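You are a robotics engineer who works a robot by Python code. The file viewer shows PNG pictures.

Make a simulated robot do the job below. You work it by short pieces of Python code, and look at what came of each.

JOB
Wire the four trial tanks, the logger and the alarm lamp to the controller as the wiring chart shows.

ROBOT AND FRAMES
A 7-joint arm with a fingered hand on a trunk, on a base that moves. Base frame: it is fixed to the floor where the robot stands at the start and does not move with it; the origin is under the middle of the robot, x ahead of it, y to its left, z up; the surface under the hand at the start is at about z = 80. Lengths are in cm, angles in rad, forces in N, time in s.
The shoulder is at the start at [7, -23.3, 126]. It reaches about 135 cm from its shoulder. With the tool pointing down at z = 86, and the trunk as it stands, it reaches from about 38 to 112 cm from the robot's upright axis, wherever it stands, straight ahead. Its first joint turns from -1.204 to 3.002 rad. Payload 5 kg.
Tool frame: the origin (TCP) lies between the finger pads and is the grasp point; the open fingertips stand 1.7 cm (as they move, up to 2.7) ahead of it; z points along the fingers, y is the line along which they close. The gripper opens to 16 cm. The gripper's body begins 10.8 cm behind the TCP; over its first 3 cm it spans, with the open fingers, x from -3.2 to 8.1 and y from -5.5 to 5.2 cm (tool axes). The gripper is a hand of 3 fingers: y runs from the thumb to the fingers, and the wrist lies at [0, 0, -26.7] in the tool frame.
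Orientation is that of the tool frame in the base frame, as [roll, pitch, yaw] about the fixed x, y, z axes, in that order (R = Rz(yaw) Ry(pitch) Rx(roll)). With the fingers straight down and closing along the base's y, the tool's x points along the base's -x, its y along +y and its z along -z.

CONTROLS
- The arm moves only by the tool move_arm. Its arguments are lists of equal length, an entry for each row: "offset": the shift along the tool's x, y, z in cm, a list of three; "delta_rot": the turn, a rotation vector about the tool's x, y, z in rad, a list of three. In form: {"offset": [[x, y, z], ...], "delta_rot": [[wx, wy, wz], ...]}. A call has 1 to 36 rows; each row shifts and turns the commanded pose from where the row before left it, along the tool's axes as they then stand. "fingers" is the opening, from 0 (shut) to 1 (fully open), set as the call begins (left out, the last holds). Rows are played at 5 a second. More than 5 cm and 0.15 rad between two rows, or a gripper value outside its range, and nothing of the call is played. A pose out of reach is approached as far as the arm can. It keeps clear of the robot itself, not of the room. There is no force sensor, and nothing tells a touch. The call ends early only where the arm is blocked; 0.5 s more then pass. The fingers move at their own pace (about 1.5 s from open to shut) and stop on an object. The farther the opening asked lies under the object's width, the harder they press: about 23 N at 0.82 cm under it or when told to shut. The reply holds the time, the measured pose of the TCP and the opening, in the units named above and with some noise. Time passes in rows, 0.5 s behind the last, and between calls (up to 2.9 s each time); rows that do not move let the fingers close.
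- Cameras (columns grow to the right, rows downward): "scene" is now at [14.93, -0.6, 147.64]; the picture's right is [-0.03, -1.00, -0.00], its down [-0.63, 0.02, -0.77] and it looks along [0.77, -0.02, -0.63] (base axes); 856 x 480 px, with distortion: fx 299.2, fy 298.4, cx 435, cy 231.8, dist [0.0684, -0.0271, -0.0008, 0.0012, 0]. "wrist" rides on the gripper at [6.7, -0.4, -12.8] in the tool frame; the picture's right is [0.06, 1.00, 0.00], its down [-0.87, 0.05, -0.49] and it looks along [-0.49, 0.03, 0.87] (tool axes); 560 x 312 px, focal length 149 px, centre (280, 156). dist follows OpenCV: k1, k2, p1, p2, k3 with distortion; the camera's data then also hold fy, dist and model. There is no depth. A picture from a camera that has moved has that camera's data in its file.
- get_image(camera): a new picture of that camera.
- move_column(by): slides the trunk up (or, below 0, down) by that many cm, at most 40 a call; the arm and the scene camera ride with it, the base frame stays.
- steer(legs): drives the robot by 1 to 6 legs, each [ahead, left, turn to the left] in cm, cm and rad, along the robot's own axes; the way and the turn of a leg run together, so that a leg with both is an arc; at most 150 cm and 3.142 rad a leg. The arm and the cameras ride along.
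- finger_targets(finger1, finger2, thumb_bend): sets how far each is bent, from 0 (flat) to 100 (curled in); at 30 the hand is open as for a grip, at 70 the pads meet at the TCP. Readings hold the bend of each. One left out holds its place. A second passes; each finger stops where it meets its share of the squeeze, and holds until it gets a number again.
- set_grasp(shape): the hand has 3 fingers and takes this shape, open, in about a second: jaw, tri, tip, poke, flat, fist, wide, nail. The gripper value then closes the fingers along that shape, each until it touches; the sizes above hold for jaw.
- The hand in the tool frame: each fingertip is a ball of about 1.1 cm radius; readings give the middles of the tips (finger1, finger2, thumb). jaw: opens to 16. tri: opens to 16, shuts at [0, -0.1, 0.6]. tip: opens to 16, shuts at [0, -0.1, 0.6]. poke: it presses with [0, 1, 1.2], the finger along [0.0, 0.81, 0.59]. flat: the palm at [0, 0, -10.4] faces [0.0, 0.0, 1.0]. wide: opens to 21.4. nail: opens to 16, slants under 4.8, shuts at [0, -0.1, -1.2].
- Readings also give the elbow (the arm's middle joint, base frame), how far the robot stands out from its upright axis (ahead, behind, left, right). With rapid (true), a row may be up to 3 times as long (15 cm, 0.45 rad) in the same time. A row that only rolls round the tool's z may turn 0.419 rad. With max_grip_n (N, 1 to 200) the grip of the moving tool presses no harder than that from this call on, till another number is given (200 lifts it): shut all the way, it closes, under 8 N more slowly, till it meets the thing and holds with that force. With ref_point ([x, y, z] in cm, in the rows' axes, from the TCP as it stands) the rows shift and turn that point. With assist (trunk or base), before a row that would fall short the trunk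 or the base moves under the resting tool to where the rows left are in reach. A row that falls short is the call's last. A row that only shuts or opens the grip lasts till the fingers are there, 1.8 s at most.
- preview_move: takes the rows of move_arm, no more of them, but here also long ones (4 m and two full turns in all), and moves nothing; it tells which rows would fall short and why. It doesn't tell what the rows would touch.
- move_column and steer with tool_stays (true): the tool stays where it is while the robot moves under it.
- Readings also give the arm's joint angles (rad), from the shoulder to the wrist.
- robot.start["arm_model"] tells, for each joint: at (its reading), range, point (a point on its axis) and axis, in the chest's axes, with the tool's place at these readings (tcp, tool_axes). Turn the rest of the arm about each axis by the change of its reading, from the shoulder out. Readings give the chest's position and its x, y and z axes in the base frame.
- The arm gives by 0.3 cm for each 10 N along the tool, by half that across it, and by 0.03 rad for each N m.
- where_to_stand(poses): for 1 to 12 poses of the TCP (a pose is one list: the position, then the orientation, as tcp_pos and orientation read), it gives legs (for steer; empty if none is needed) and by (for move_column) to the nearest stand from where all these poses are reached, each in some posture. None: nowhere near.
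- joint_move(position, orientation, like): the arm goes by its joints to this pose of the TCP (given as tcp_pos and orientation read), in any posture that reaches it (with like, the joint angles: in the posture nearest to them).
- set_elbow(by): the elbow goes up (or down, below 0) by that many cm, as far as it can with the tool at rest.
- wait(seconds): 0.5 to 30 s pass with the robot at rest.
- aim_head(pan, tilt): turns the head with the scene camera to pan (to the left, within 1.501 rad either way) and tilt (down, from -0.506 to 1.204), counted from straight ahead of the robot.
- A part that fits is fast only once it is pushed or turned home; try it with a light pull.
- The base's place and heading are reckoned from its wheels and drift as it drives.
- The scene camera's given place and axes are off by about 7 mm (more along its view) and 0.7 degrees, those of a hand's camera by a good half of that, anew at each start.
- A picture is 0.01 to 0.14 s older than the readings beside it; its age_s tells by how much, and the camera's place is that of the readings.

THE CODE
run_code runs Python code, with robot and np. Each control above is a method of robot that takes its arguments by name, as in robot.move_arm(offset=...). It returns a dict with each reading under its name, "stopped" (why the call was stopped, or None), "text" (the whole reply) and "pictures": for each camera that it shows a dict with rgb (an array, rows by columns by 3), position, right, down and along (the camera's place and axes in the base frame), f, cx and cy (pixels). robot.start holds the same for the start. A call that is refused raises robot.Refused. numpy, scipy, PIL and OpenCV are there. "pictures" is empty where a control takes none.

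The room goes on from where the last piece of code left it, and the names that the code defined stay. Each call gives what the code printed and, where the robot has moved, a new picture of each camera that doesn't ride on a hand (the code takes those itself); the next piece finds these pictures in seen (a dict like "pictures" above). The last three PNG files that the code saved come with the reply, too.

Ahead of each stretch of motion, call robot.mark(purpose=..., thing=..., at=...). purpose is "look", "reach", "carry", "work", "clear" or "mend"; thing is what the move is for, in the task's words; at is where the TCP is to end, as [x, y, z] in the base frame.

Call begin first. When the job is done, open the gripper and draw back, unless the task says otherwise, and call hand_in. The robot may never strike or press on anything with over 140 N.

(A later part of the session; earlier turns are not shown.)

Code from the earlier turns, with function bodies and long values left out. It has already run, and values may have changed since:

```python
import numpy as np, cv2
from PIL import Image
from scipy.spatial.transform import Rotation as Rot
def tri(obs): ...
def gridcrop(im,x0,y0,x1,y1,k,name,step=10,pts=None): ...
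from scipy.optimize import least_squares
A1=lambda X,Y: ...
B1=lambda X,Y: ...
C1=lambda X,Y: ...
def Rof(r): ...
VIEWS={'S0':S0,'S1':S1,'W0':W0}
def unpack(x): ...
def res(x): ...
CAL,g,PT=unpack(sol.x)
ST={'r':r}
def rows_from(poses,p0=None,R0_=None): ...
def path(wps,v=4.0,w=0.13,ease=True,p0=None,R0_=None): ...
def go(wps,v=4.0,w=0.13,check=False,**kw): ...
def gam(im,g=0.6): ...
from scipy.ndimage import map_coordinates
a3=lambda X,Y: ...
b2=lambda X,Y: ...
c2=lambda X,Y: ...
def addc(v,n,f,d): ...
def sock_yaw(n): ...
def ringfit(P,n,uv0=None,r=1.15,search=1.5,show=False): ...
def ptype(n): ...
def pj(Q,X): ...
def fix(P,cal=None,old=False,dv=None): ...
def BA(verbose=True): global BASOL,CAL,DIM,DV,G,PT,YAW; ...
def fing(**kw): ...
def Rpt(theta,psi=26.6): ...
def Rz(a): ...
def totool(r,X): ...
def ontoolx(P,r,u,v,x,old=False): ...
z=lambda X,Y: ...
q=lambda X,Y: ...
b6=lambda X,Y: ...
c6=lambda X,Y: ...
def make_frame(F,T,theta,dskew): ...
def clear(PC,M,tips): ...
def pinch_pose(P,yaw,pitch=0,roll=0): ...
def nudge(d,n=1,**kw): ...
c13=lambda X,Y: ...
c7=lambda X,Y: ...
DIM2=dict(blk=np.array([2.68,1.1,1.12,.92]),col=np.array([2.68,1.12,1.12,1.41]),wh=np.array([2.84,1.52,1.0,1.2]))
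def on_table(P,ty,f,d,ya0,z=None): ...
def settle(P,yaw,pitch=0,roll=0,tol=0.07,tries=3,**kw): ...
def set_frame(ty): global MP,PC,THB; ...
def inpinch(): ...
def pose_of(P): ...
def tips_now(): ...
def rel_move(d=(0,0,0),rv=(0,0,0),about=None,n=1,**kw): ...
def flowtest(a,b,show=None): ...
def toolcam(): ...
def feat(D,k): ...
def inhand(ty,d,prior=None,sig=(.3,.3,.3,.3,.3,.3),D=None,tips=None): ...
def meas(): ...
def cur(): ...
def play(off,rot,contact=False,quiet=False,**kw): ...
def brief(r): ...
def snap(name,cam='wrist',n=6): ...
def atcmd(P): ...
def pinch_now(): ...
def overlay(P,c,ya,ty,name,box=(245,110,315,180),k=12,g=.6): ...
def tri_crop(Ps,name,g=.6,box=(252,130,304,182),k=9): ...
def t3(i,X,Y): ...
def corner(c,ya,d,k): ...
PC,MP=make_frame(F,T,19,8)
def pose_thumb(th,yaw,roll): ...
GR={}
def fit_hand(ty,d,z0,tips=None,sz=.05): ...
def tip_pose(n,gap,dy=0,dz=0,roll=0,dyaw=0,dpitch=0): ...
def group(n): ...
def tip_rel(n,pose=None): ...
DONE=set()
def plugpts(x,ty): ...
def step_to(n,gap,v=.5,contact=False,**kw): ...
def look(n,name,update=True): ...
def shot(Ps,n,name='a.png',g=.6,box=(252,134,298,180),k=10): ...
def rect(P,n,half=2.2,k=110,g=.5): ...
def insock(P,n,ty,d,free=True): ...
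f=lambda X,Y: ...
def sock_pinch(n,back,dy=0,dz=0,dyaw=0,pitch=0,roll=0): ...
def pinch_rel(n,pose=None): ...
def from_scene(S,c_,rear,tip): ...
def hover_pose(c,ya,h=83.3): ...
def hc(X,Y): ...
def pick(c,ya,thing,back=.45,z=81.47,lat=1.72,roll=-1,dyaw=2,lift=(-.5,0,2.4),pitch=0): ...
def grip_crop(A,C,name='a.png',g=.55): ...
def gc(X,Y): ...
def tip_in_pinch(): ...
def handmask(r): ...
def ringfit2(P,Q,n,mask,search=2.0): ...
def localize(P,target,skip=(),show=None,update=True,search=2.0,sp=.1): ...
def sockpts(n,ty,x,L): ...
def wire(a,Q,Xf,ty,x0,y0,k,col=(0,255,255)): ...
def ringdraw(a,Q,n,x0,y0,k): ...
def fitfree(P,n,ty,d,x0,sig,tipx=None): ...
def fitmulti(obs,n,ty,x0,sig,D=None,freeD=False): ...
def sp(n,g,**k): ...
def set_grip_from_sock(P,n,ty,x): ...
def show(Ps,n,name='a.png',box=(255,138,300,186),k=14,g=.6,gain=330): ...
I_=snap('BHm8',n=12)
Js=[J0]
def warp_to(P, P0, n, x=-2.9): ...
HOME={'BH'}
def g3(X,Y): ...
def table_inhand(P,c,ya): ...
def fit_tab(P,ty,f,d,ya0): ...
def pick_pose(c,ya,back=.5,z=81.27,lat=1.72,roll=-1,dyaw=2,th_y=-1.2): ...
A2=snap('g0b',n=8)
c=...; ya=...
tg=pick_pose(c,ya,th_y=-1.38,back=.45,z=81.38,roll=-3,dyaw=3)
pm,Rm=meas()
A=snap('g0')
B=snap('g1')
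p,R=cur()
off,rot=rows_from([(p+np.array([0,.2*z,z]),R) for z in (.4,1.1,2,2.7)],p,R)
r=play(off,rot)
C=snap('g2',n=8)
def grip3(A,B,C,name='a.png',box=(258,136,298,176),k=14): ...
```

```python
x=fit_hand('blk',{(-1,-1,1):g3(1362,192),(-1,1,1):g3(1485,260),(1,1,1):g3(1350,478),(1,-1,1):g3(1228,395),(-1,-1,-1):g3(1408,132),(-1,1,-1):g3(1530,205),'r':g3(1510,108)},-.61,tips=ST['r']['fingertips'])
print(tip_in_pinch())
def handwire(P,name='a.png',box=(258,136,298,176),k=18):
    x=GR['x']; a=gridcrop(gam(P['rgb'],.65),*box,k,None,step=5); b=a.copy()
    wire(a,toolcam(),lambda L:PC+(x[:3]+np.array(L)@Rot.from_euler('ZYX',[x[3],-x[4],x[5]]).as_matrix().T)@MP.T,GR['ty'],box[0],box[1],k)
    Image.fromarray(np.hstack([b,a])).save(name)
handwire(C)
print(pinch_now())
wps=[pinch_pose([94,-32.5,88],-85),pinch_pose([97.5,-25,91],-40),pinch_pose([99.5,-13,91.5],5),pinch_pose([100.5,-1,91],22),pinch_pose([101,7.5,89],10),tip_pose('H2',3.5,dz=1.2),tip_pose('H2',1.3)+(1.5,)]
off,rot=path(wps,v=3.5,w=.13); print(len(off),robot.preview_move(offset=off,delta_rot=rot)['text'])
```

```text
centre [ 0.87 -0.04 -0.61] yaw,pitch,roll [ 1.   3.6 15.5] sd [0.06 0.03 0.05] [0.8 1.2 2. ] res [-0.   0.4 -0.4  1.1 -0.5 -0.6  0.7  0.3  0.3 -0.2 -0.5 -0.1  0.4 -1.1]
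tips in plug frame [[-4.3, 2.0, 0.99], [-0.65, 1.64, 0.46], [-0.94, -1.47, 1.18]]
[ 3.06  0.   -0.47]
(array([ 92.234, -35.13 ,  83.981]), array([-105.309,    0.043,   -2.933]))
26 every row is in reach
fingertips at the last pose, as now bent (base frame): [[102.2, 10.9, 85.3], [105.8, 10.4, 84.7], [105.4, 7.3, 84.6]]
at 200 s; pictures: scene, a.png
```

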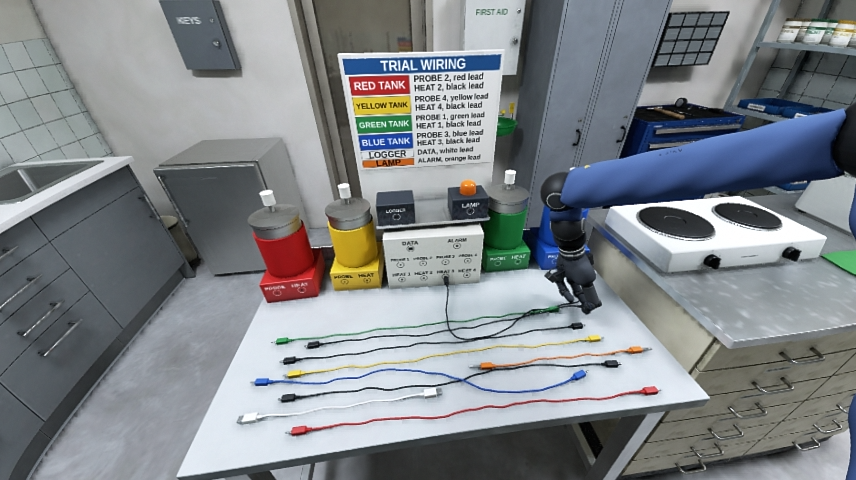

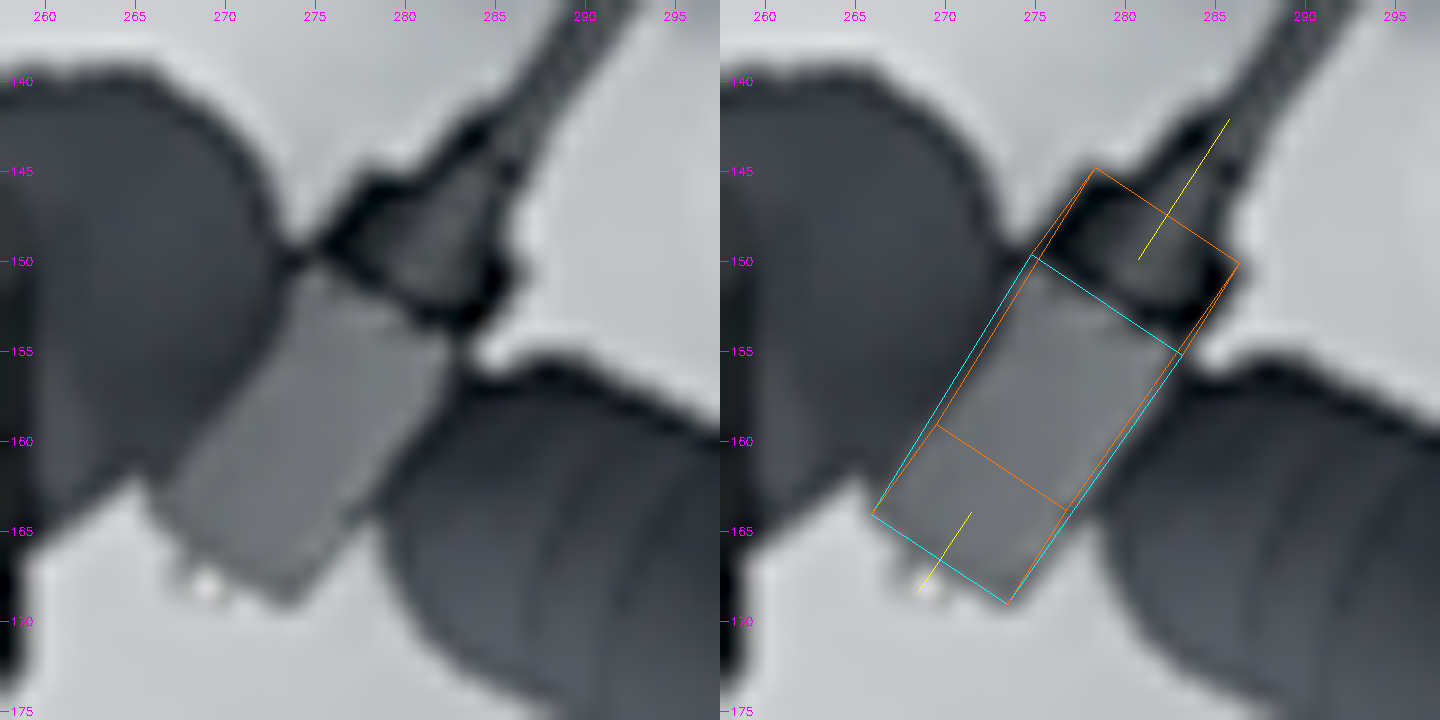

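```python
def set_grip(x,ty=None):
    ty=ty or GR['ty']; x=np.array(x,float); Rp=Rot.from_euler('ZYX',[x[3],-x[4],0]).as_matrix(); D=DIM2[ty]
    GR.update(ty=ty,x=x,R=MP@Rp,tip=PC+MP@(x[:3]+Rp@feat(D,'t')),L=D[3]); print('tip in pinch',tip_in_pinch())
x=GR['x'].copy(); x[4]=np.radians(1.5); x[2]=-.55; x[0]=.83; set_grip(x)
wps=[pinch_pose([94,-32.5,88],-85),pinch_pose([97.5,-25,91],-40),pinch_pose([99.5,-13,91.5],5),pinch_pose([100.5,-1,91],22),pinch_pose([101,7.5,89],10),tip_pose('H2',3.5,dz=1.2),tip_pose('H2',1.3)+(1.5,)]
robot.mark(purpose='carry',thing='second black lead to controller HEAT 2',at=tip_pose('H2',1.3)[0].round(1).tolist())
go(wps,v=3.5,w=.13)
Ha=look('H2','H2a'); print(inpinch().tolist())
grip3(C,Ha,Ha)
Image.fromarray(cv2.resize(Ha['rgb'],None,fx=2.5,fy=2.5,interpolation=cv2.INTER_CUBIC)).save('w.png')
```

```text
tip in pinch [ 3.02  0.   -0.49]
t 205.9 meas-cmd [ 0.03  0.04 -0.02] [ 0.2 -0.   0. ] tcp [104.83   8.74  84.87] tips [[1.54, 2.74, -1.17], [-1.49, 1.29, 0.4], [0.01, -1.54, 0.47]] w 3.31 
rings P1 0.98(-0.0,0.0) P2 1.00(0.0,0.0) P4 1.00(0.1,-0.0) H2 0.52(0.1,0.3) H4 1.00(-0.3,-0.0) GP 0.98(-0.7,0.3) | seen-cmd [0.04 0.   0.05] [-0.  -0.  -0.1]
tip [-1.23  0.04  0.03] [-0.1  0.   0.1]
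[[-3.54, 1.55, 0.61], [0.14, 1.41, 0.23], [-0.08, -1.78, 0.08]]
at 207 s; pictures: scene, a.png, w.png
```

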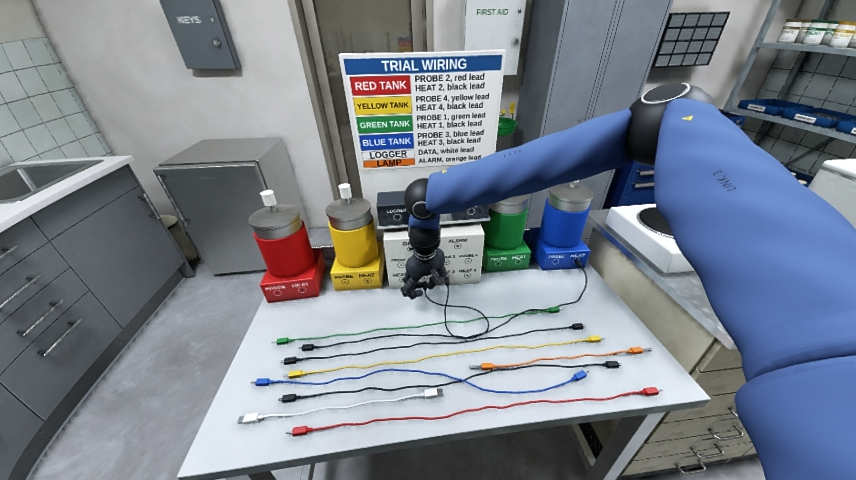

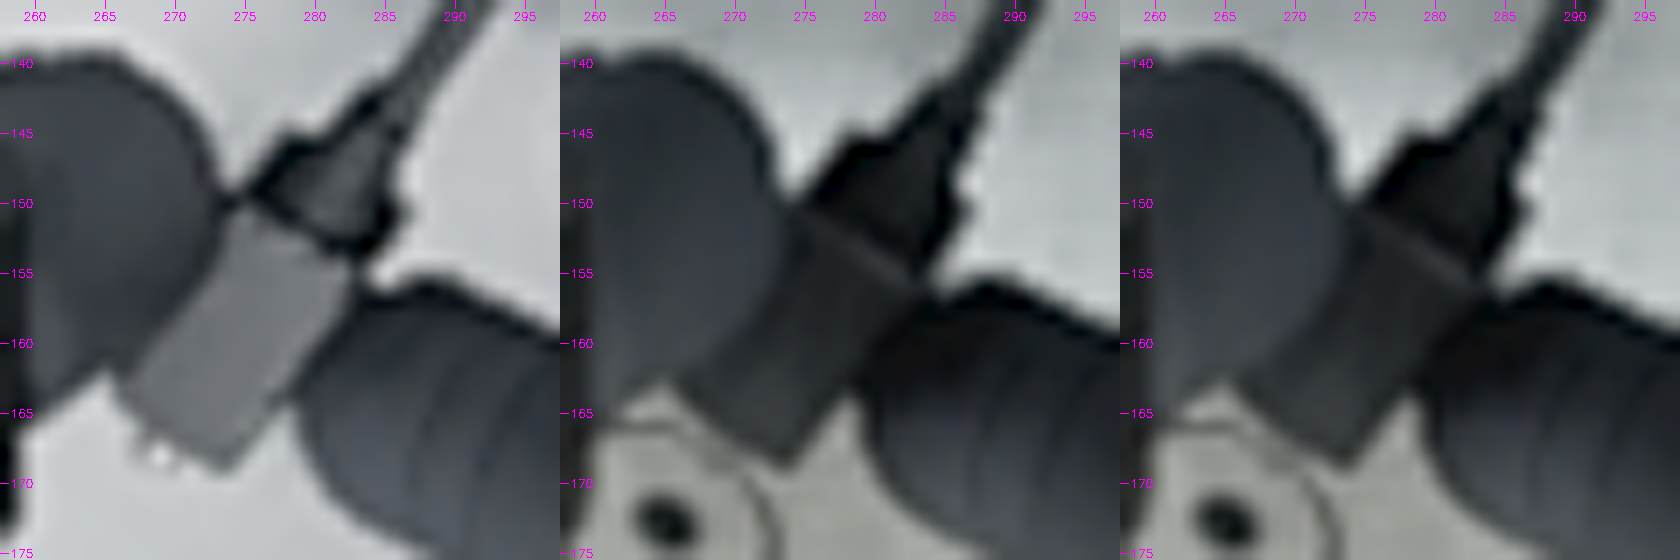

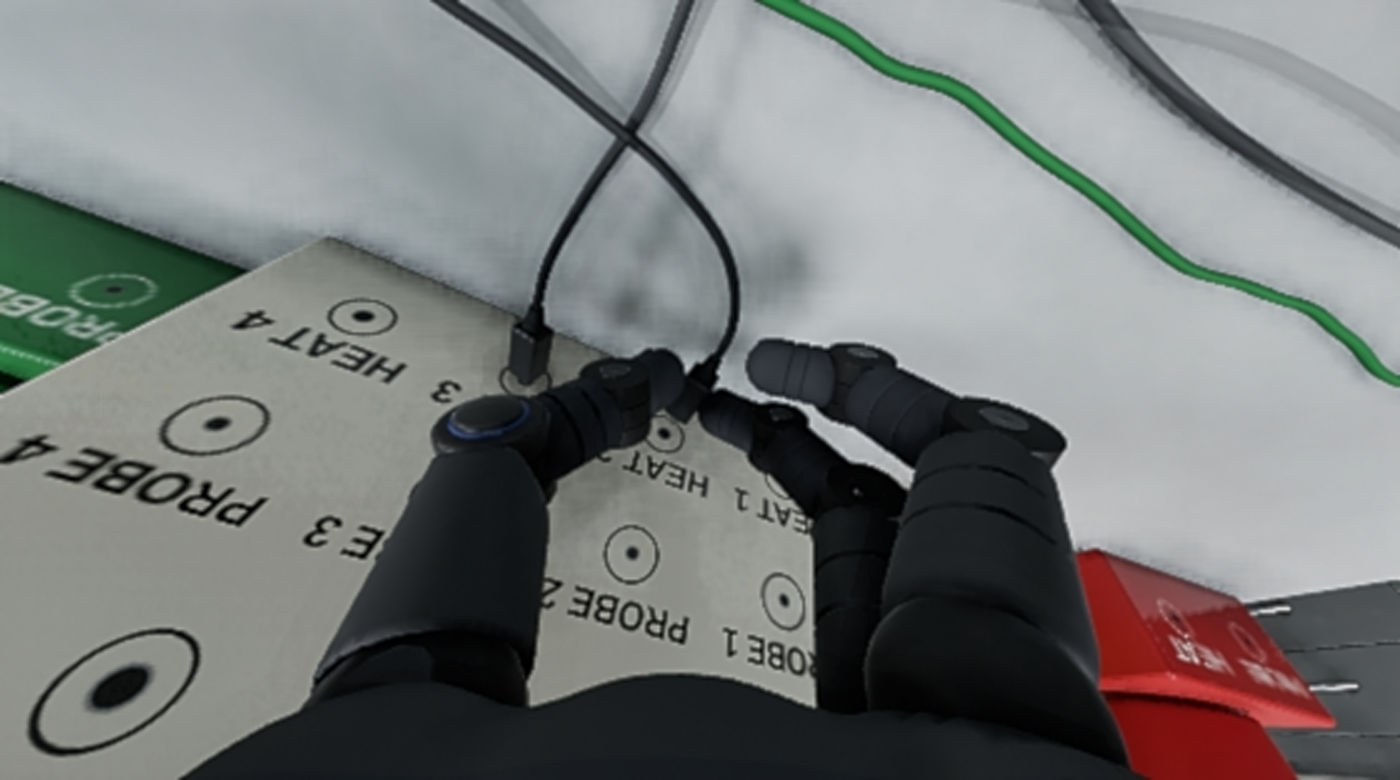

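```python
robot.mark(purpose='work',thing='second black lead into controller HEAT 2',at=tip_pose('H2',-.5)[0].round(1).tolist())
step_to('H2',.2,v=.5)
Hb=look('H2','H2b')
step_to('H2',-.45,v=.22,contact=True)
Hc=look('H2','H2c',update=False); print(inpinch().tolist())
show([Ha,Hb,Hc],'H2',box=(258,138,296,180),k=14,g=.5,gain=300)
```

```text
t 207.8 meas-cmd [-0.04 -0.04 -0.07] [-0.4  0.1 -0. ] tcp [105.89   8.64  84.87] tips [[1.54, 2.74, -1.17], [-1.49, 1.29, 0.4], [0.01, -1.54, 0.47]] w 3.31 
rings P2 1.00(0.0,-0.0) P4 1.00(0.1,-0.0) H2 0.44(0.1,0.3) H4 1.00(-0.3,-0.0) GP 0.96(-0.8,0.2) | seen-cmd [-0.06  0.05 -0.09] [-0.2  0.1 -0. ]
tip [-0.27  0.03 -0.11] [-0.  -0.1 -0.3]
t 208.9 meas-cmd [-0.06 -0.16  0.13] [0.2 0.2 0.1] tcp [106.55   8.62  84.89] tips [[1.54, 2.74, -1.17], [-1.49, 1.29, 0.4], [0.02, -1.48, 0.51]] w 3.27 
rings P2 0.98(0.0,0.1) P4 1.00(0.1,-0.0) H2 0.41(-0.1,0.1) H4 1.00(-0.6,-0.1) GP 0.96(-0.2,0.7) | seen-cmd [-0.04 -0.06  0.06] [ 0.1  0.1 -0.3]
tip [ 0.41 -0.08  0.06] [-0.3 -0.1  0.1]
[[-3.54, 1.55, 0.61], [0.14, 1.41, 0.23], [-0.1, -1.73, 0.03]]
at 209 s; pictures: scene, a.png
```

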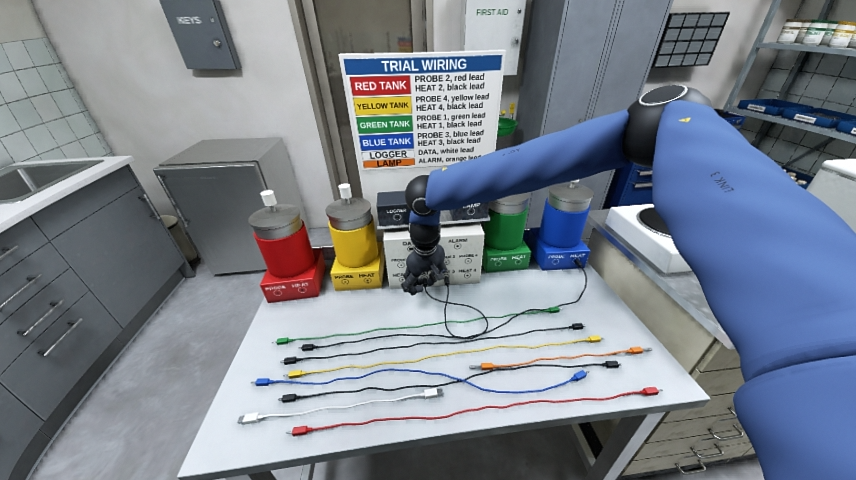

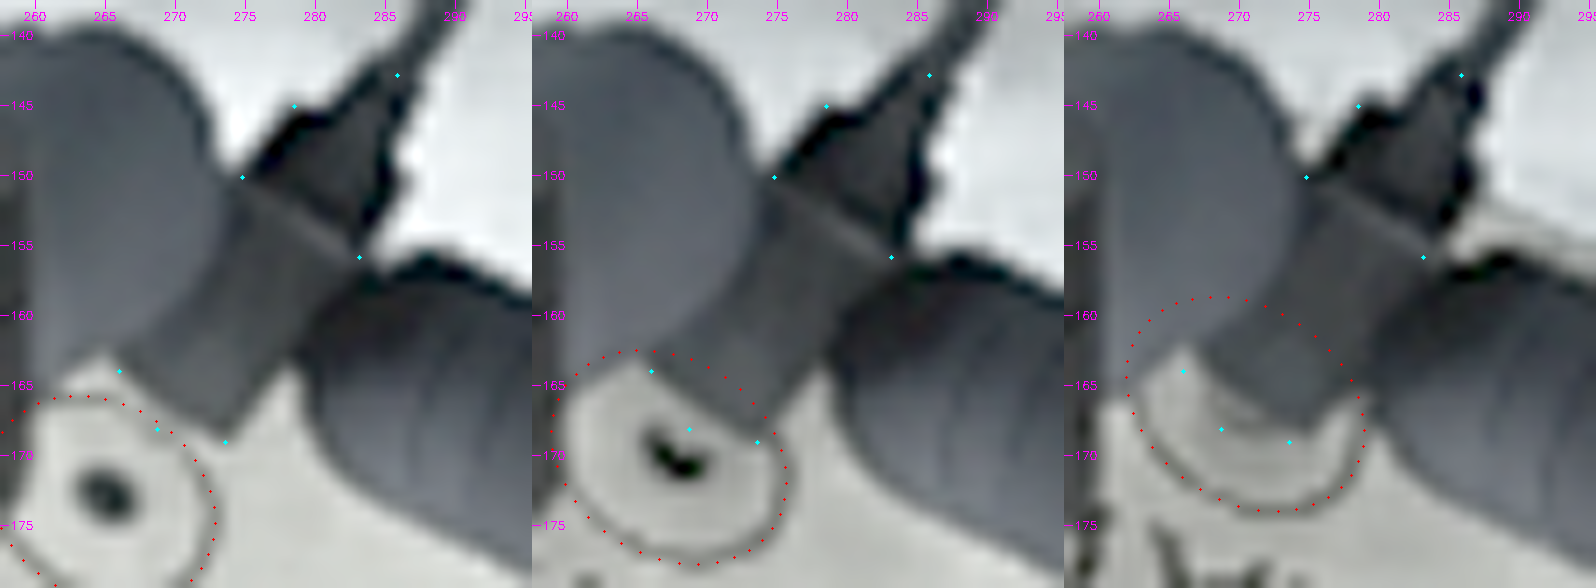

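```python
oc=(Hc,{(-1,-1,1):(275.3,149.5),(-1,1,1):(284,155.2),(1,-1,1):(266.9,163.2),(1,1,1):(274.8,168.5),(-1,-1,-1):(278.7,144.6),'r':(286.2,142.5)})
x=fitmulti([oc],'H2','blk',[.5,0,0,.27,0,0],[.6,.3,.3,.3,.03,.03])
step_to('H2',-.95,v=.17,contact=True,dz=-.1,dy=.0)
Hd=look('H2','H2d',update=False); print(inpinch().tolist())
show([Hb,Hc,Hd],'H2',box=(258,138,296,180),k=14,g=.5,gain=300)
```

```text
gap 0.65+-0.08 ypr [ 0.9 -1.7 14.6] [0.6 1.4 1.9] off [-0. -0.] [] tip,c,r [[0.27, 0.0, -0.01], [-1.92, -0.03, 0.05], [-4.4, -0.07, 0.13]] 
  res [-0.   0.3 -0.1  0.1  0.1  0.3 -0.2 -0.1  0.2 -0.2  0.  -0.3]
t 209.8 meas-cmd [-0.05 -0.1   0.18] [0.2 0.2 0.2] tcp [107.05   8.59  84.79] tips [[1.54, 2.74, -1.17], [-1.49, 1.29, 0.4], [0.02, -1.48, 0.51]] w 3.21 
rings P2 0.60(0.1,0.7) P4 0.77(1.1,-0.2) H2 0.39(-0.1,0.2) H4 1.00(-0.3,-0.1) GP 0.98(0.1,0.6) | seen-cmd [-0.06 -0.12  0.15] [ 0.1  0.  -0.2]
tip [ 0.9  -0.14  0.05] [-0.2 -0.   0.1]
[[-3.54, 1.55, 0.61], [0.14, 1.41, 0.23], [-0.1, -1.73, 0.03]]
at 210 s; pictures: scene, a.png
```

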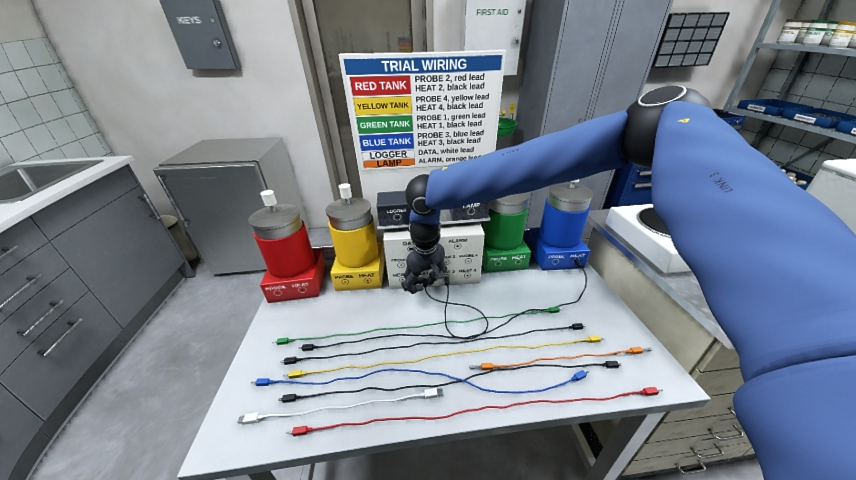

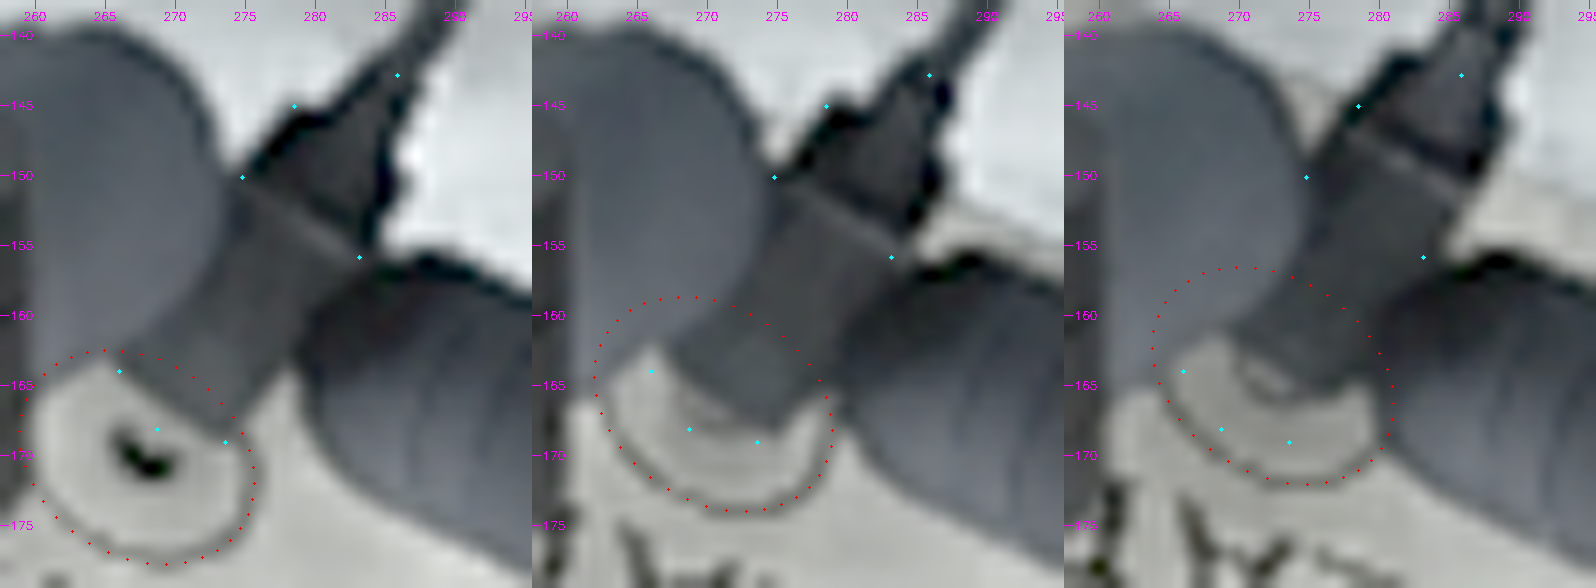

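```python
robot.mark(purpose='work',thing='press the black plug home in HEAT 2',at=sock_pinch('H2',3.6)[0].round(1).tolist())
fing(finger2=64,thumb_bend=66)
He=snap('H2e',n=8); localize(He,'H2',update=True)
import itertools
from scipy.ndimage import gaussian_filter
from scipy.spatial import ConvexHull
PINR=dict(blk=.27,col=.175,**{'or':.32},wh=None); CONE=dict(blk=(.37,.23),col=(.38,.23),**{'or':(.4,.25)},wh=(.38,.25))
def tipmask(r,margin=.6,s=4):
    Q=toolcam(); m=np.zeros((312*s,560*s),np.uint8); t=np.array(r['fingertips'])
    for p,dv,rad in zip(t,[(30,-2),(24,3),(-16,4)],(1.15,1.12,1.2)):
        u=pj(Q,p)[0]; rr=rad*149/((p-Q['position'])@Q['along'])+margin
        for f in np.linspace(0,1,9): cv2.circle(m,tuple(np.round((u+f*np.array(dv)+.5)*s).astype(int)),int(rr*s*(1+.22*f)),1,-1)
    return m
def outline(Q,Xf,ty,pin=True):
    # silhouette samples in the plug's frame: (points, kind)
    D=DIM2[ty]; h=D[:3]/2; W=Xf(np.vstack([np.zeros(3),np.eye(3)])); A=(W[1:]-W[0]).T; cam=A.T@(Q['position']-W[0])
    out=[]; vis=lambda ax,sg:sg*cam[ax]>h[ax]
    for ax in range(3):
        a,b=[i for i in range(3) if i!=ax]
        for sa,sb in itertools.product((-1,1),repeat=2):
            if vis(a,sa)!=vis(b,sb):
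                for t in np.linspace(-1,1,int(D[ax]*8))*(h[ax]-.14):
                    p=np.zeros(3); p[ax]=t; p[a]=sa*(h[a]-.015); p[b]=sb*(h[b]-.015); e=np.eye(3)[ax]; o=np.zeros(3); o[a]=sa; o[b]=sb; out.append((p,e,o,0))
    s=np.cross([1,0,0],cam); s/=np.linalg.norm(s); r0,r1=CONE[ty]
    for sg in (-1,1):
        for t in np.linspace(.1,1.1,8): out.append((np.array([-h[0]-t,0,0])+sg*s*(r0+(r1-r0)*t/1.2),np.array([1.,0,0])+sg*s*(r0-r1)/1.2,sg*s,1))
        if pin and PINR[ty]:
            for t in np.linspace(.1,D[3]-.2,int(D[3]*5)): out.append((np.array([h[0]+t,0,0])+sg*s*PINR[ty],np.array([1.,0,0]),sg*s,2))
    P_,E,O,K=[np.array(a) for a in zip(*out)]
    U=pj(Q,Xf(P_)); box=pj(Q,Xf(np.array(list(itertools.product((-1,1),repeat=3)))*h)).astype(np.float32)
    def hull(a): return cv2.convexHull(a.astype(np.float32))
    hb=hull(box); hc_=hull(pj(Q,Xf(np.array([[-h[0],0,0]+r0*s,[-h[0],0,0]-r0*s,[-h[0]-1.6,0,0]+r1*s,[-h[0]-1.6,0,0]-r1*s]))))
    rp=PINR[ty] or .6; hp=hull(pj(Q,Xf(np.array([[h[0],0,0]+rp*s,[h[0],0,0]-rp*s,[h[0]+D[3],0,0]+rp*s,[h[0]+D[3],0,0]-rp*s]))))
    dist=lambda H,u:cv2.pointPolygonTest(H,(float(u[0]),float(u[1])),True)
    keep=np.array([(dist(hc_,u)<-.8 and (not pin or dist(hp,u)<-.3 or p[0]>0)) if k==0 else dist(hb,u)<-.8 for u,k,p in zip(U,K,P_)])
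    return P_[keep],E[keep],O[keep],K[keep]
def edgefit(P,Q,Xf,ty,x0,sig,grid=None,pin=True,mask=True,name=None,box=None,quiet=False,k=14):
    im=gaussian_filter(gam(P['rgb'],.7).astype(float),(.35,.35,0)); m=tipmask(P['r']) if mask else np.zeros((1248,2240),np.uint8)
    x0=np.array(x0,float); sig=np.array(sig,float)
    def geom(x,S=None):
        f=lambda L:Xf(x,L); L,E,O,K=S or outline(Q,f,ty,pin)
        U=pj(Q,f(L)); T_=pj(Q,f(L+.05*E))-U; N=np.stack([T_[:,1],-T_[:,0]],1); N/=np.linalg.norm(N,axis=1)[:,None]
        N*=np.sign(((pj(Q,f(L+.05*O))-U)*N).sum(1))[:,None]
        q=np.clip(((U+.5*N+.5)*4).astype(int),0,[2239,1247]); return (L,E,O,K),U,N,m[q[:,1],q[:,0]]==0
    def samp(U): return np.stack([map_coordinates(im[...,c],[U[...,1],U[...,0]],order=1,mode='nearest') for c in range(3)],-1)
    def grad(U,N,ts): V=U[:,None]+ts[None,:,None]*N[:,None]; return np.linalg.norm(samp(V+.6*N[:,None])-samp(V-.6*N[:,None]),axis=-1)
    x=x0.copy()
    if grid:
        S=geom(x)[0]; best=-1
        for dx in itertools.product(*[np.array(grid.get(i,[0])) for i in range(len(x))]):
            _,U,N,ok=geom(x0+dx,S); g=np.tanh(grad(U,N,np.zeros(1))[:,0]/90)*np.where(S[3]==2,.5,1); sc=(g[ok].sum()+.3*(~ok).sum())/len(g)-.004*((np.array(dx)/sig)**2).sum()
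            if sc>best: best,x=sc,x0+dx
    for rng in (1.6,1.2,.9,.8):
        S,U,N,ok=geom(x); ts=np.linspace(-rng,rng,25); G=grad(U,N,ts); Gw=G*np.exp(-.25*(ts/rng)**2); j=Gw.argmax(1); gm=G[np.arange(len(j)),j]
        ok&=(j>0)&(j<24)&(gm>12); w=np.sqrt(np.minimum(gm/70,1))*np.where(S[3]==2,.5,1)*ok; tgt=U+ts[j][:,None]*N
        s=least_squares(lambda x:np.r_[((pj(Q,Xf(x,S[0]))-tgt)*N).sum(1)*w/.55,(x-x0)/sig],x,loss='soft_l1'); x=s.x
    sd=np.sqrt(np.diag(np.linalg.inv(s.jac.T@s.jac))); e=((pj(Q,Xf(x,S[0]))-tgt)*N).sum(1)[ok]
    if not quiet: print('edges %d/%d rms %.2f'%(ok.sum(),len(ok),np.sqrt((e**2).mean())),end=' ')
    if box is None: c0=pj(Q,Xf(x,[[0,0,0]]))[0].round().astype(int); box=(c0[0]-19,c0[1]-21,c0[0]+19,c0[1]+21)
    a=gridcrop(gam(P['rgb'],.6),*box,k,None,step=5); wire(a,Q,lambda L:Xf(x,L),ty,box[0],box[1],k)
    for p in tgt[ok]: cv2.circle(a,(int((p[0]-box[0]+.5)*k),int((p[1]-box[1]+.5)*k)),2,(255,0,0),-1)
    P['fitim']=a; return x,sd
Rp_=lambda x:Rot.from_euler('ZYX',[x[0],-x[1],x[2]]).as_matrix()
def auto_sock(P,n,ty,x0=(.5,0,.03,.15,0,0),sig=(.5,.1,.1,.25,.025,.025),**k):
    x,sd=edgefit(P,P['Q'],lambda x,L:sockpts(n,ty,x,L),ty,x0,sig,grid={0:np.arange(-.45,.46,.15),1:[-.06,0,.06],2:[-.06,0,.06,.12]},pin=False,**k)
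    print('gap %.2f+-%.2f'%(x[0],sd[0]),'ypr',np.degrees(x[1:4]).round(1),np.degrees(sd[1:4]).round(1)); return x
ims=[]
for P,n,x0 in ((He,'H2',(.6,0,.03,.25,0,0)),(VIEWS['p0'],'H3',(.5,0,.03,.15,0,0)),(I_,'BH',(.5,0,.03,.15,0,0))):
    x=auto_sock(P,n,'blk',x0); ims.append(P['fitim'])
    if n=='H2': xH2=x
Image.fromarray(np.hstack(ims)).save('a.png')
```

```text
t 211.1 bend [66.0, 65.0, 65.0] tips [[1.54, 2.74, -1.17], [-1.49, 2.11, 0.53], [0.01, -2.05, 0.48]] d 4.42 
rings P2 1.00(0.0,0.1) P4 1.00(0.1,-0.1) H2 0.53(-0.0,0.1) H4 1.00(-0.6,-0.0) GP 0.97(-0.2,0.5) | seen-cmd [ 0.08 -0.1   0.04] [ 0.1  0.  -0.2]
edges 66/66 rms 0.17 gap 1.95+-0.17 ypr [  9.1 -25.4  14.9] [0.5 1.1 1.6]
edges 68/72 rms 0.24 gap 0.25+-0.07 ypr [-4.7 14.   7.6] [1.8 3.6 2. ]
edges 65/71 rms 0.30 gap 0.01+-0.07 ypr [-1.3 10.9 -3.5] [1.  3.3 2.6]
at 211 s; pictures: scene, a.png
```

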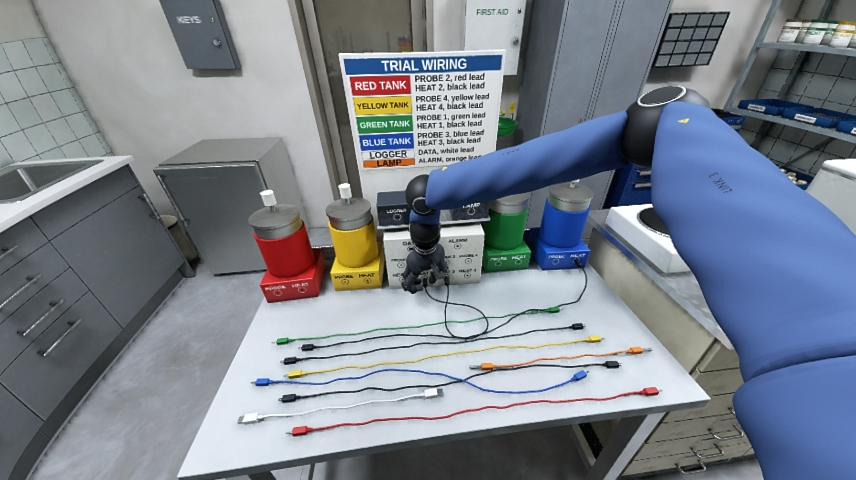

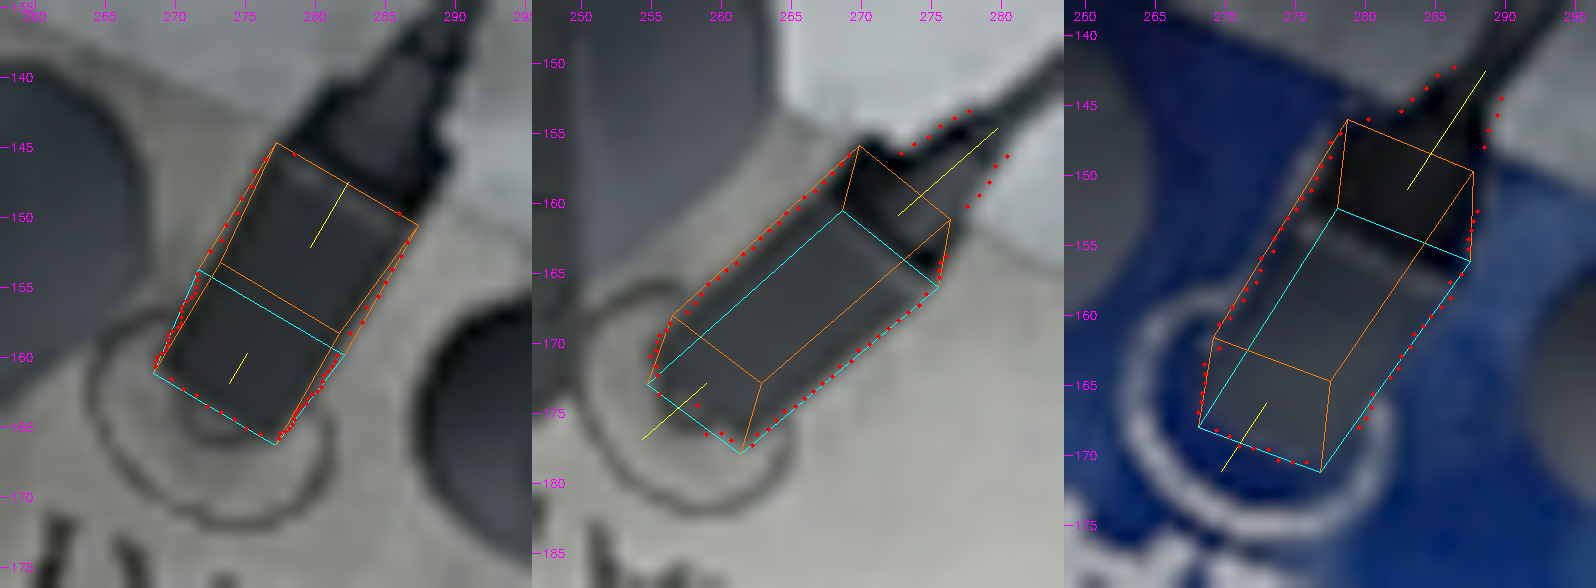

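```python
oe=(He,{(-1,-1,1):(277.3,145.4),(-1,1,1):(286.8,151.2),(1,-1,1):(268.6,161.2),(1,1,1):(277.2,166.2),(-1,-1,-1):(280.6,140.2),(-1,1,-1):(289.4,145.6),'r':(288.4,137.3)})
x=fitmulti([oe],'H2','blk',[.5,0,0,.27,0,0],[.6,.3,.3,.3,.03,.03])
KW=dict(dyaw=10,pitch=0,roll=-5)
def relief_at(n,ty,x,b=1.15):
    return (sockpts(n,ty,x,[[-DIM2[ty][0]/2-b,0,0]])[0]-PT[n])@Rz(np.degrees(sock_yaw(n)))
def rp(n,g): return sock_pinch(n,-g[0],dy=g[1]+.14,dz=g[2]-.2,**KW)
g=relief_at('H2','blk',x); print(g)
go([rp('H2',g)],v=1.0,w=.08,contact=True,max_grip_n=200)
fing(finger2=72,thumb_bend=71)
J0=snap('H2p0',n=8); localize(J0,'H2',update=False); print(inpinch().tolist(),pinch_rel('H2'))
show([He,J0],'H2',box=(245,135,300,195),k=12,gain=300)
```

```text
gap 0.62+-0.07 ypr [ 2.2  1.4 13.1] [0.6 1.4 1.7] off [-0.  0.] [] tip,c,r [[0.3, 0.01, 0.01], [-1.9, -0.08, -0.04], [-4.37, -0.17, -0.1]] 
  res [ 0.1  0.3 -0.3 -0.2  0.3  0.  -0.2 -0.2  0.1  0.3 -0.1 -0.1  0.1 -0.1]
[-4.319 -0.169 -0.101]
t 212.4 meas-cmd [ 0.03 -0.06 -0.04] [-0.1 -0.1  0.3] tcp [104.85   8.5   84.02] tips [[1.54, 2.74, -1.17], [-1.58, 2.27, 0.61], [0.01, -2.05, 0.48]] w 3.84 
t 213.5 bend [66.0, 71.0, 70.0] tips [[1.54, 2.74, -1.17], [-1.5, 0.75, 0.53], [0.02, -1.11, 0.53]] d 2.40 
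rings P1 1.00(0.1,0.1) P2 0.70(0.3,0.2) P4 1.00(0.1,-0.0) H1 0.99(-0.1,-0.2) H2 0.33(-0.1,0.2) H4 1.00(-0.5,-0.0) GP 0.67(0.1,0.7) | seen-cmd [-0.1   0.11 -0.04] [-0.1  0.   0.1]
[[-3.54, 1.55, 0.61], [0.39, 0.92, 0.18], [-0.23, -1.39, -0.04]] [-4.32 -0.03 -0.3 ]
at 214 s; pictures: scene, a.png
```

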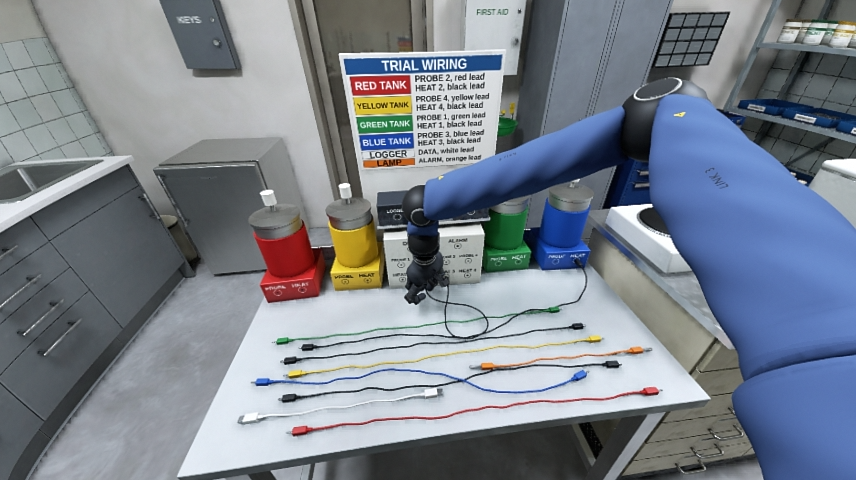

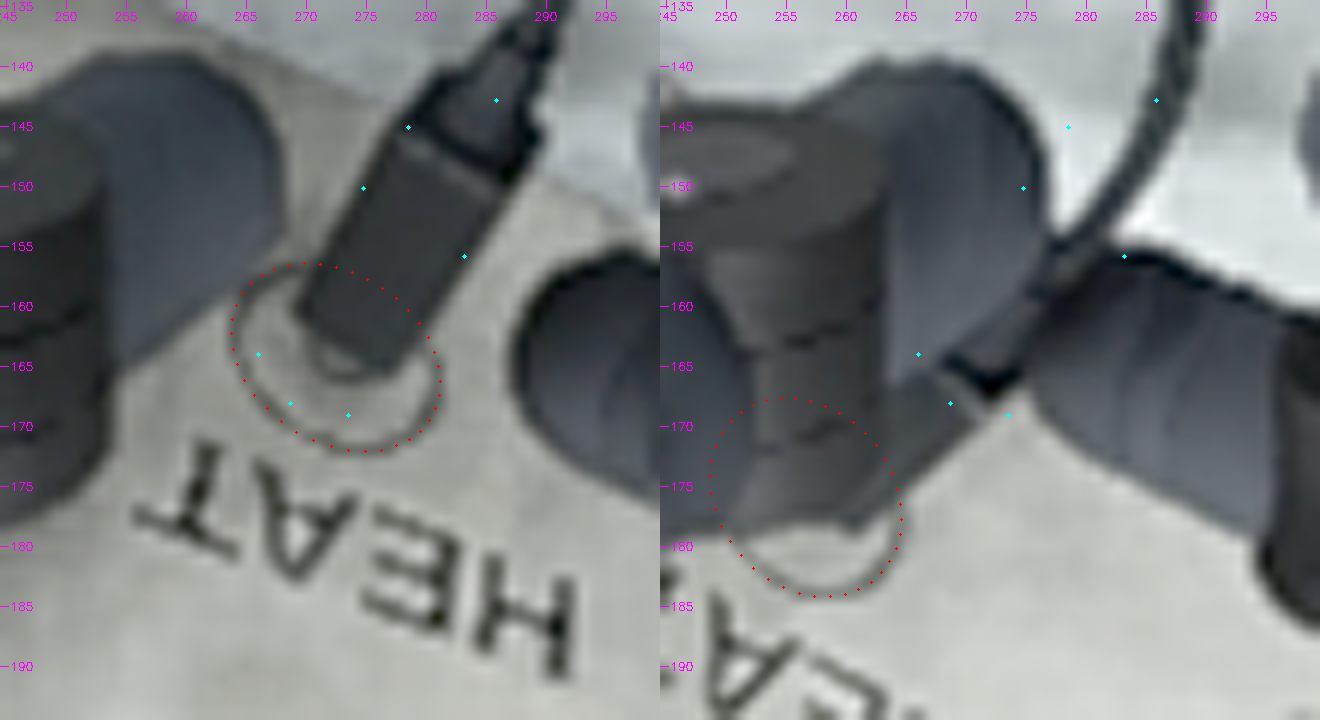

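```python
go([rp('H2',[g[0]+.25,-.06,0]),rp('H2',[g[0]+1.2,-.06,0])],v=.28,contact=True)
J1=snap('H2p1',n=8); localize(J1,'H2',update=False,search=4); print(inpinch().tolist(),pinch_rel('H2'))
def warp_to(P,n,ty='blk',g=.6,gain=300):
    D=DIM2[ty]; M=Rz(np.degrees(sock_yaw(n))); k=90; ga,gl=np.meshgrid(np.linspace(1.2,-4.8,int(6*k)),np.linspace(2,-2,4*k),indexing='ij')
    W=PT[n]+np.stack([ga,gl,np.full_like(ga,D[2]/2)],-1).reshape(-1,3)@M.T
    uv=pj(P['Q'],W).reshape(*ga.shape,2).astype(np.float32)
    a=cv2.remap(np.clip((P['rgb']/255.)**g*gain,0,255).astype(np.uint8),uv[...,0],uv[...,1],cv2.INTER_CUBIC)
    for al,col in ((0,(255,255,0)),(-D[0],(255,255,0)),(-D[0]-.5,(255,0,255))): 
        for xa,xb in ((0,100),(260,360)): cv2.line(a,(xa,int((1.2-al)*k)),(xb,int((1.2-al)*k)),col,1)
    return a
Image.fromarray(np.hstack([warp_to(P,'H2') for P in (He,J0,J1)]+[warp_to(Js[-1],'BH')])).save('b.png')
```

```text
t 215.1 meas-cmd [-0.5  -0.01 -0.08] [0.1 0.2 0.4] tcp [106.05   8.55  84.12] tips [[1.54, 2.74, -1.17], [-1.45, 0.95, 0.42], [-0.03, -1.01, 0.41]] w 2.89 
rings P1 1.00(0.0,0.0) P2 0.68(0.1,0.2) P4 0.90(0.1,-0.0) H4 1.00(-0.9,-0.1) | seen-cmd [-0.48  0.15 -0.09] [-0.   0.2 -0. ]
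[[-3.54, 1.55, 0.61], [0.24, 1.08, 0.24], [-0.26, -1.28, 0.08]] [-3.12  0.08 -0.2 ]
at 215 s; pictures: scene, b.png
```

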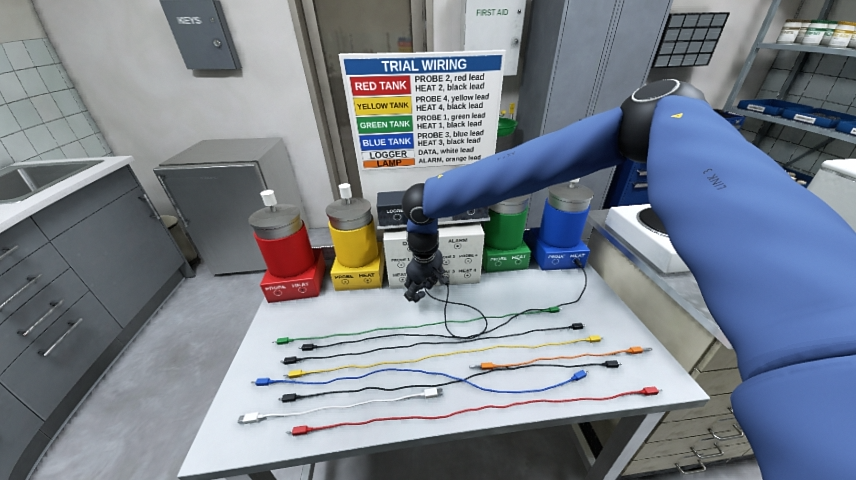

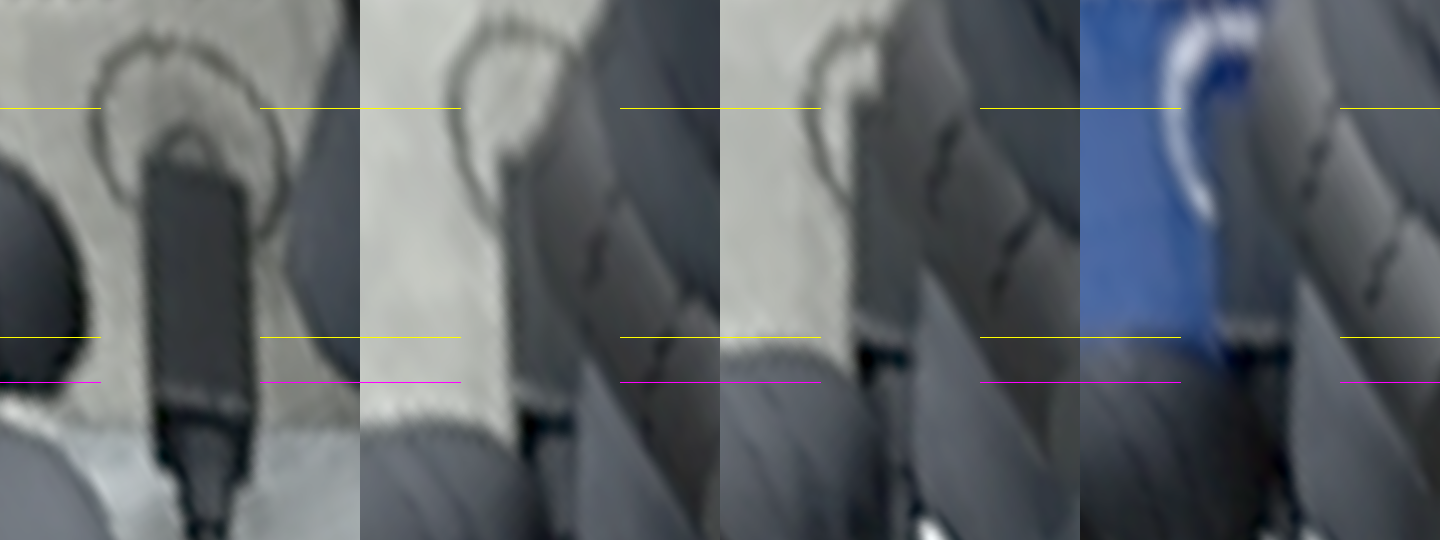

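```python
robot.mark(purpose='work',thing='light pull on the black lead at HEAT 2',at=rp('H2',[g[0]+.45,-.06,0])[0].round(1).tolist())
off,rot=path([rp('H2',[g[0]+.45,-.06,0])],v=.3,ease=False); play(off,rot,contact=True)
J2=snap('H2p2',n=8); localize(J2,'H2',update=False,search=4)
robot.mark(purpose='clear',thing='black lead at HEAT 2',at=rp('H2',[-4.2,0,2.5])[0].round(1).tolist())
fing(finger2=64,thumb_bend=66)
J3=snap('H2p3',n=8); localize(J3,'H2',update=True,search=4); DONE.add('H2'); HOME.add('H2')
Image.fromarray(np.hstack([warp_to(P,'H2') for P in (J1,J2,J3)])).save('b.png')
g3_=np.array([-4.25,.05,-.52])
robot.mark(purpose='mend',thing='first black lead: plug half in HEAT 3',at=rp('H3',g3_)[0].round(1).tolist())
go([rp('H2',[-4.2,-.4,2.3])+(1.6,),rp('H3',[-4.3,3.5,3.1]),rp('H3',g3_+[0,0,2.3]),rp('H3',g3_+[0,0,.6])+(1.2,)],v=2.6)
DONE.discard('H3'); K0=snap('H3k',n=8); localize(K0,'H3',update=True); print(pinch_rel('H3'))
xH3=np.array([.52,np.radians(-1),np.radians(7),np.radians(13),0,0])
a=gridcrop(gam(K0['rgb'],.6),245,135,295,190,14,None,step=5); wire(a,K0['Q'],lambda L:sockpts('H3','blk',xH3,L),'blk',245,135,14); Image.fromarray(a).save('a.png')
```

```text
t 216.0 meas-cmd [ 0.02  0.11 -0.01] [ 0.  -0.   0.3] tcp [105.3    8.59  84.12] tips [[1.54, 2.74, -1.17], [-1.49, 0.72, 0.42], [0.02, -1.19, 0.46]] w 3.08 
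rings P1 1.00(0.0,0.0) P2 0.72(0.2,-0.0) P4 1.00(0.1,-0.0) H1 0.71(-0.2,0.0) H2 0.28(-0.1,0.2) H4 1.00(-0.5,-0.0) GP 0.64(-0.2,0.6) | seen-cmd [-0.02  0.14 -0.07] [ 0. -0.  0.]
t 216.9 bend [66.0, 64.0, 65.0] tips [[1.54, 2.74, -1.17], [-1.49, 2.35, 0.61], [-0.02, -2.09, 0.51]] d 4.68 
rings P1 1.00(0.1,0.0) P2 0.98(0.0,0.1) P4 1.00(0.1,-0.0) H1 1.00(-0.0,-0.2) H2 0.39(-0.1,0.2) H4 1.00(-0.6,-0.1) GP 0.65(-0.2,0.6) | seen-cmd [-0.09  0.06 -0.05] [-0.  0.  0.]
t 218.9 meas-cmd [ 0.07 -0.16 -0.08] [ 0.  -0.   0.2] tcp [104.61   1.66  84.18] tips [[1.54, 2.74, -1.17], [-1.49, 2.35, 0.61], [0.0, -1.99, 0.5]] w 3.84 
rings P2 1.00(0.0,-0.0) P3 0.80(0.3,-0.0) H3 0.40(-0.1,0.3) H4 0.79(-0.3,-0.2) GP 1.00(-0.1,0.4) GH 0.69(0.3,-0.1) | seen-cmd [-0.07 -0.02  0.  ] [-0.1 -0.   0. ]
[-4.3   0.12 -0.14]
at 219 s; pictures: scene, b.png, a.png
```

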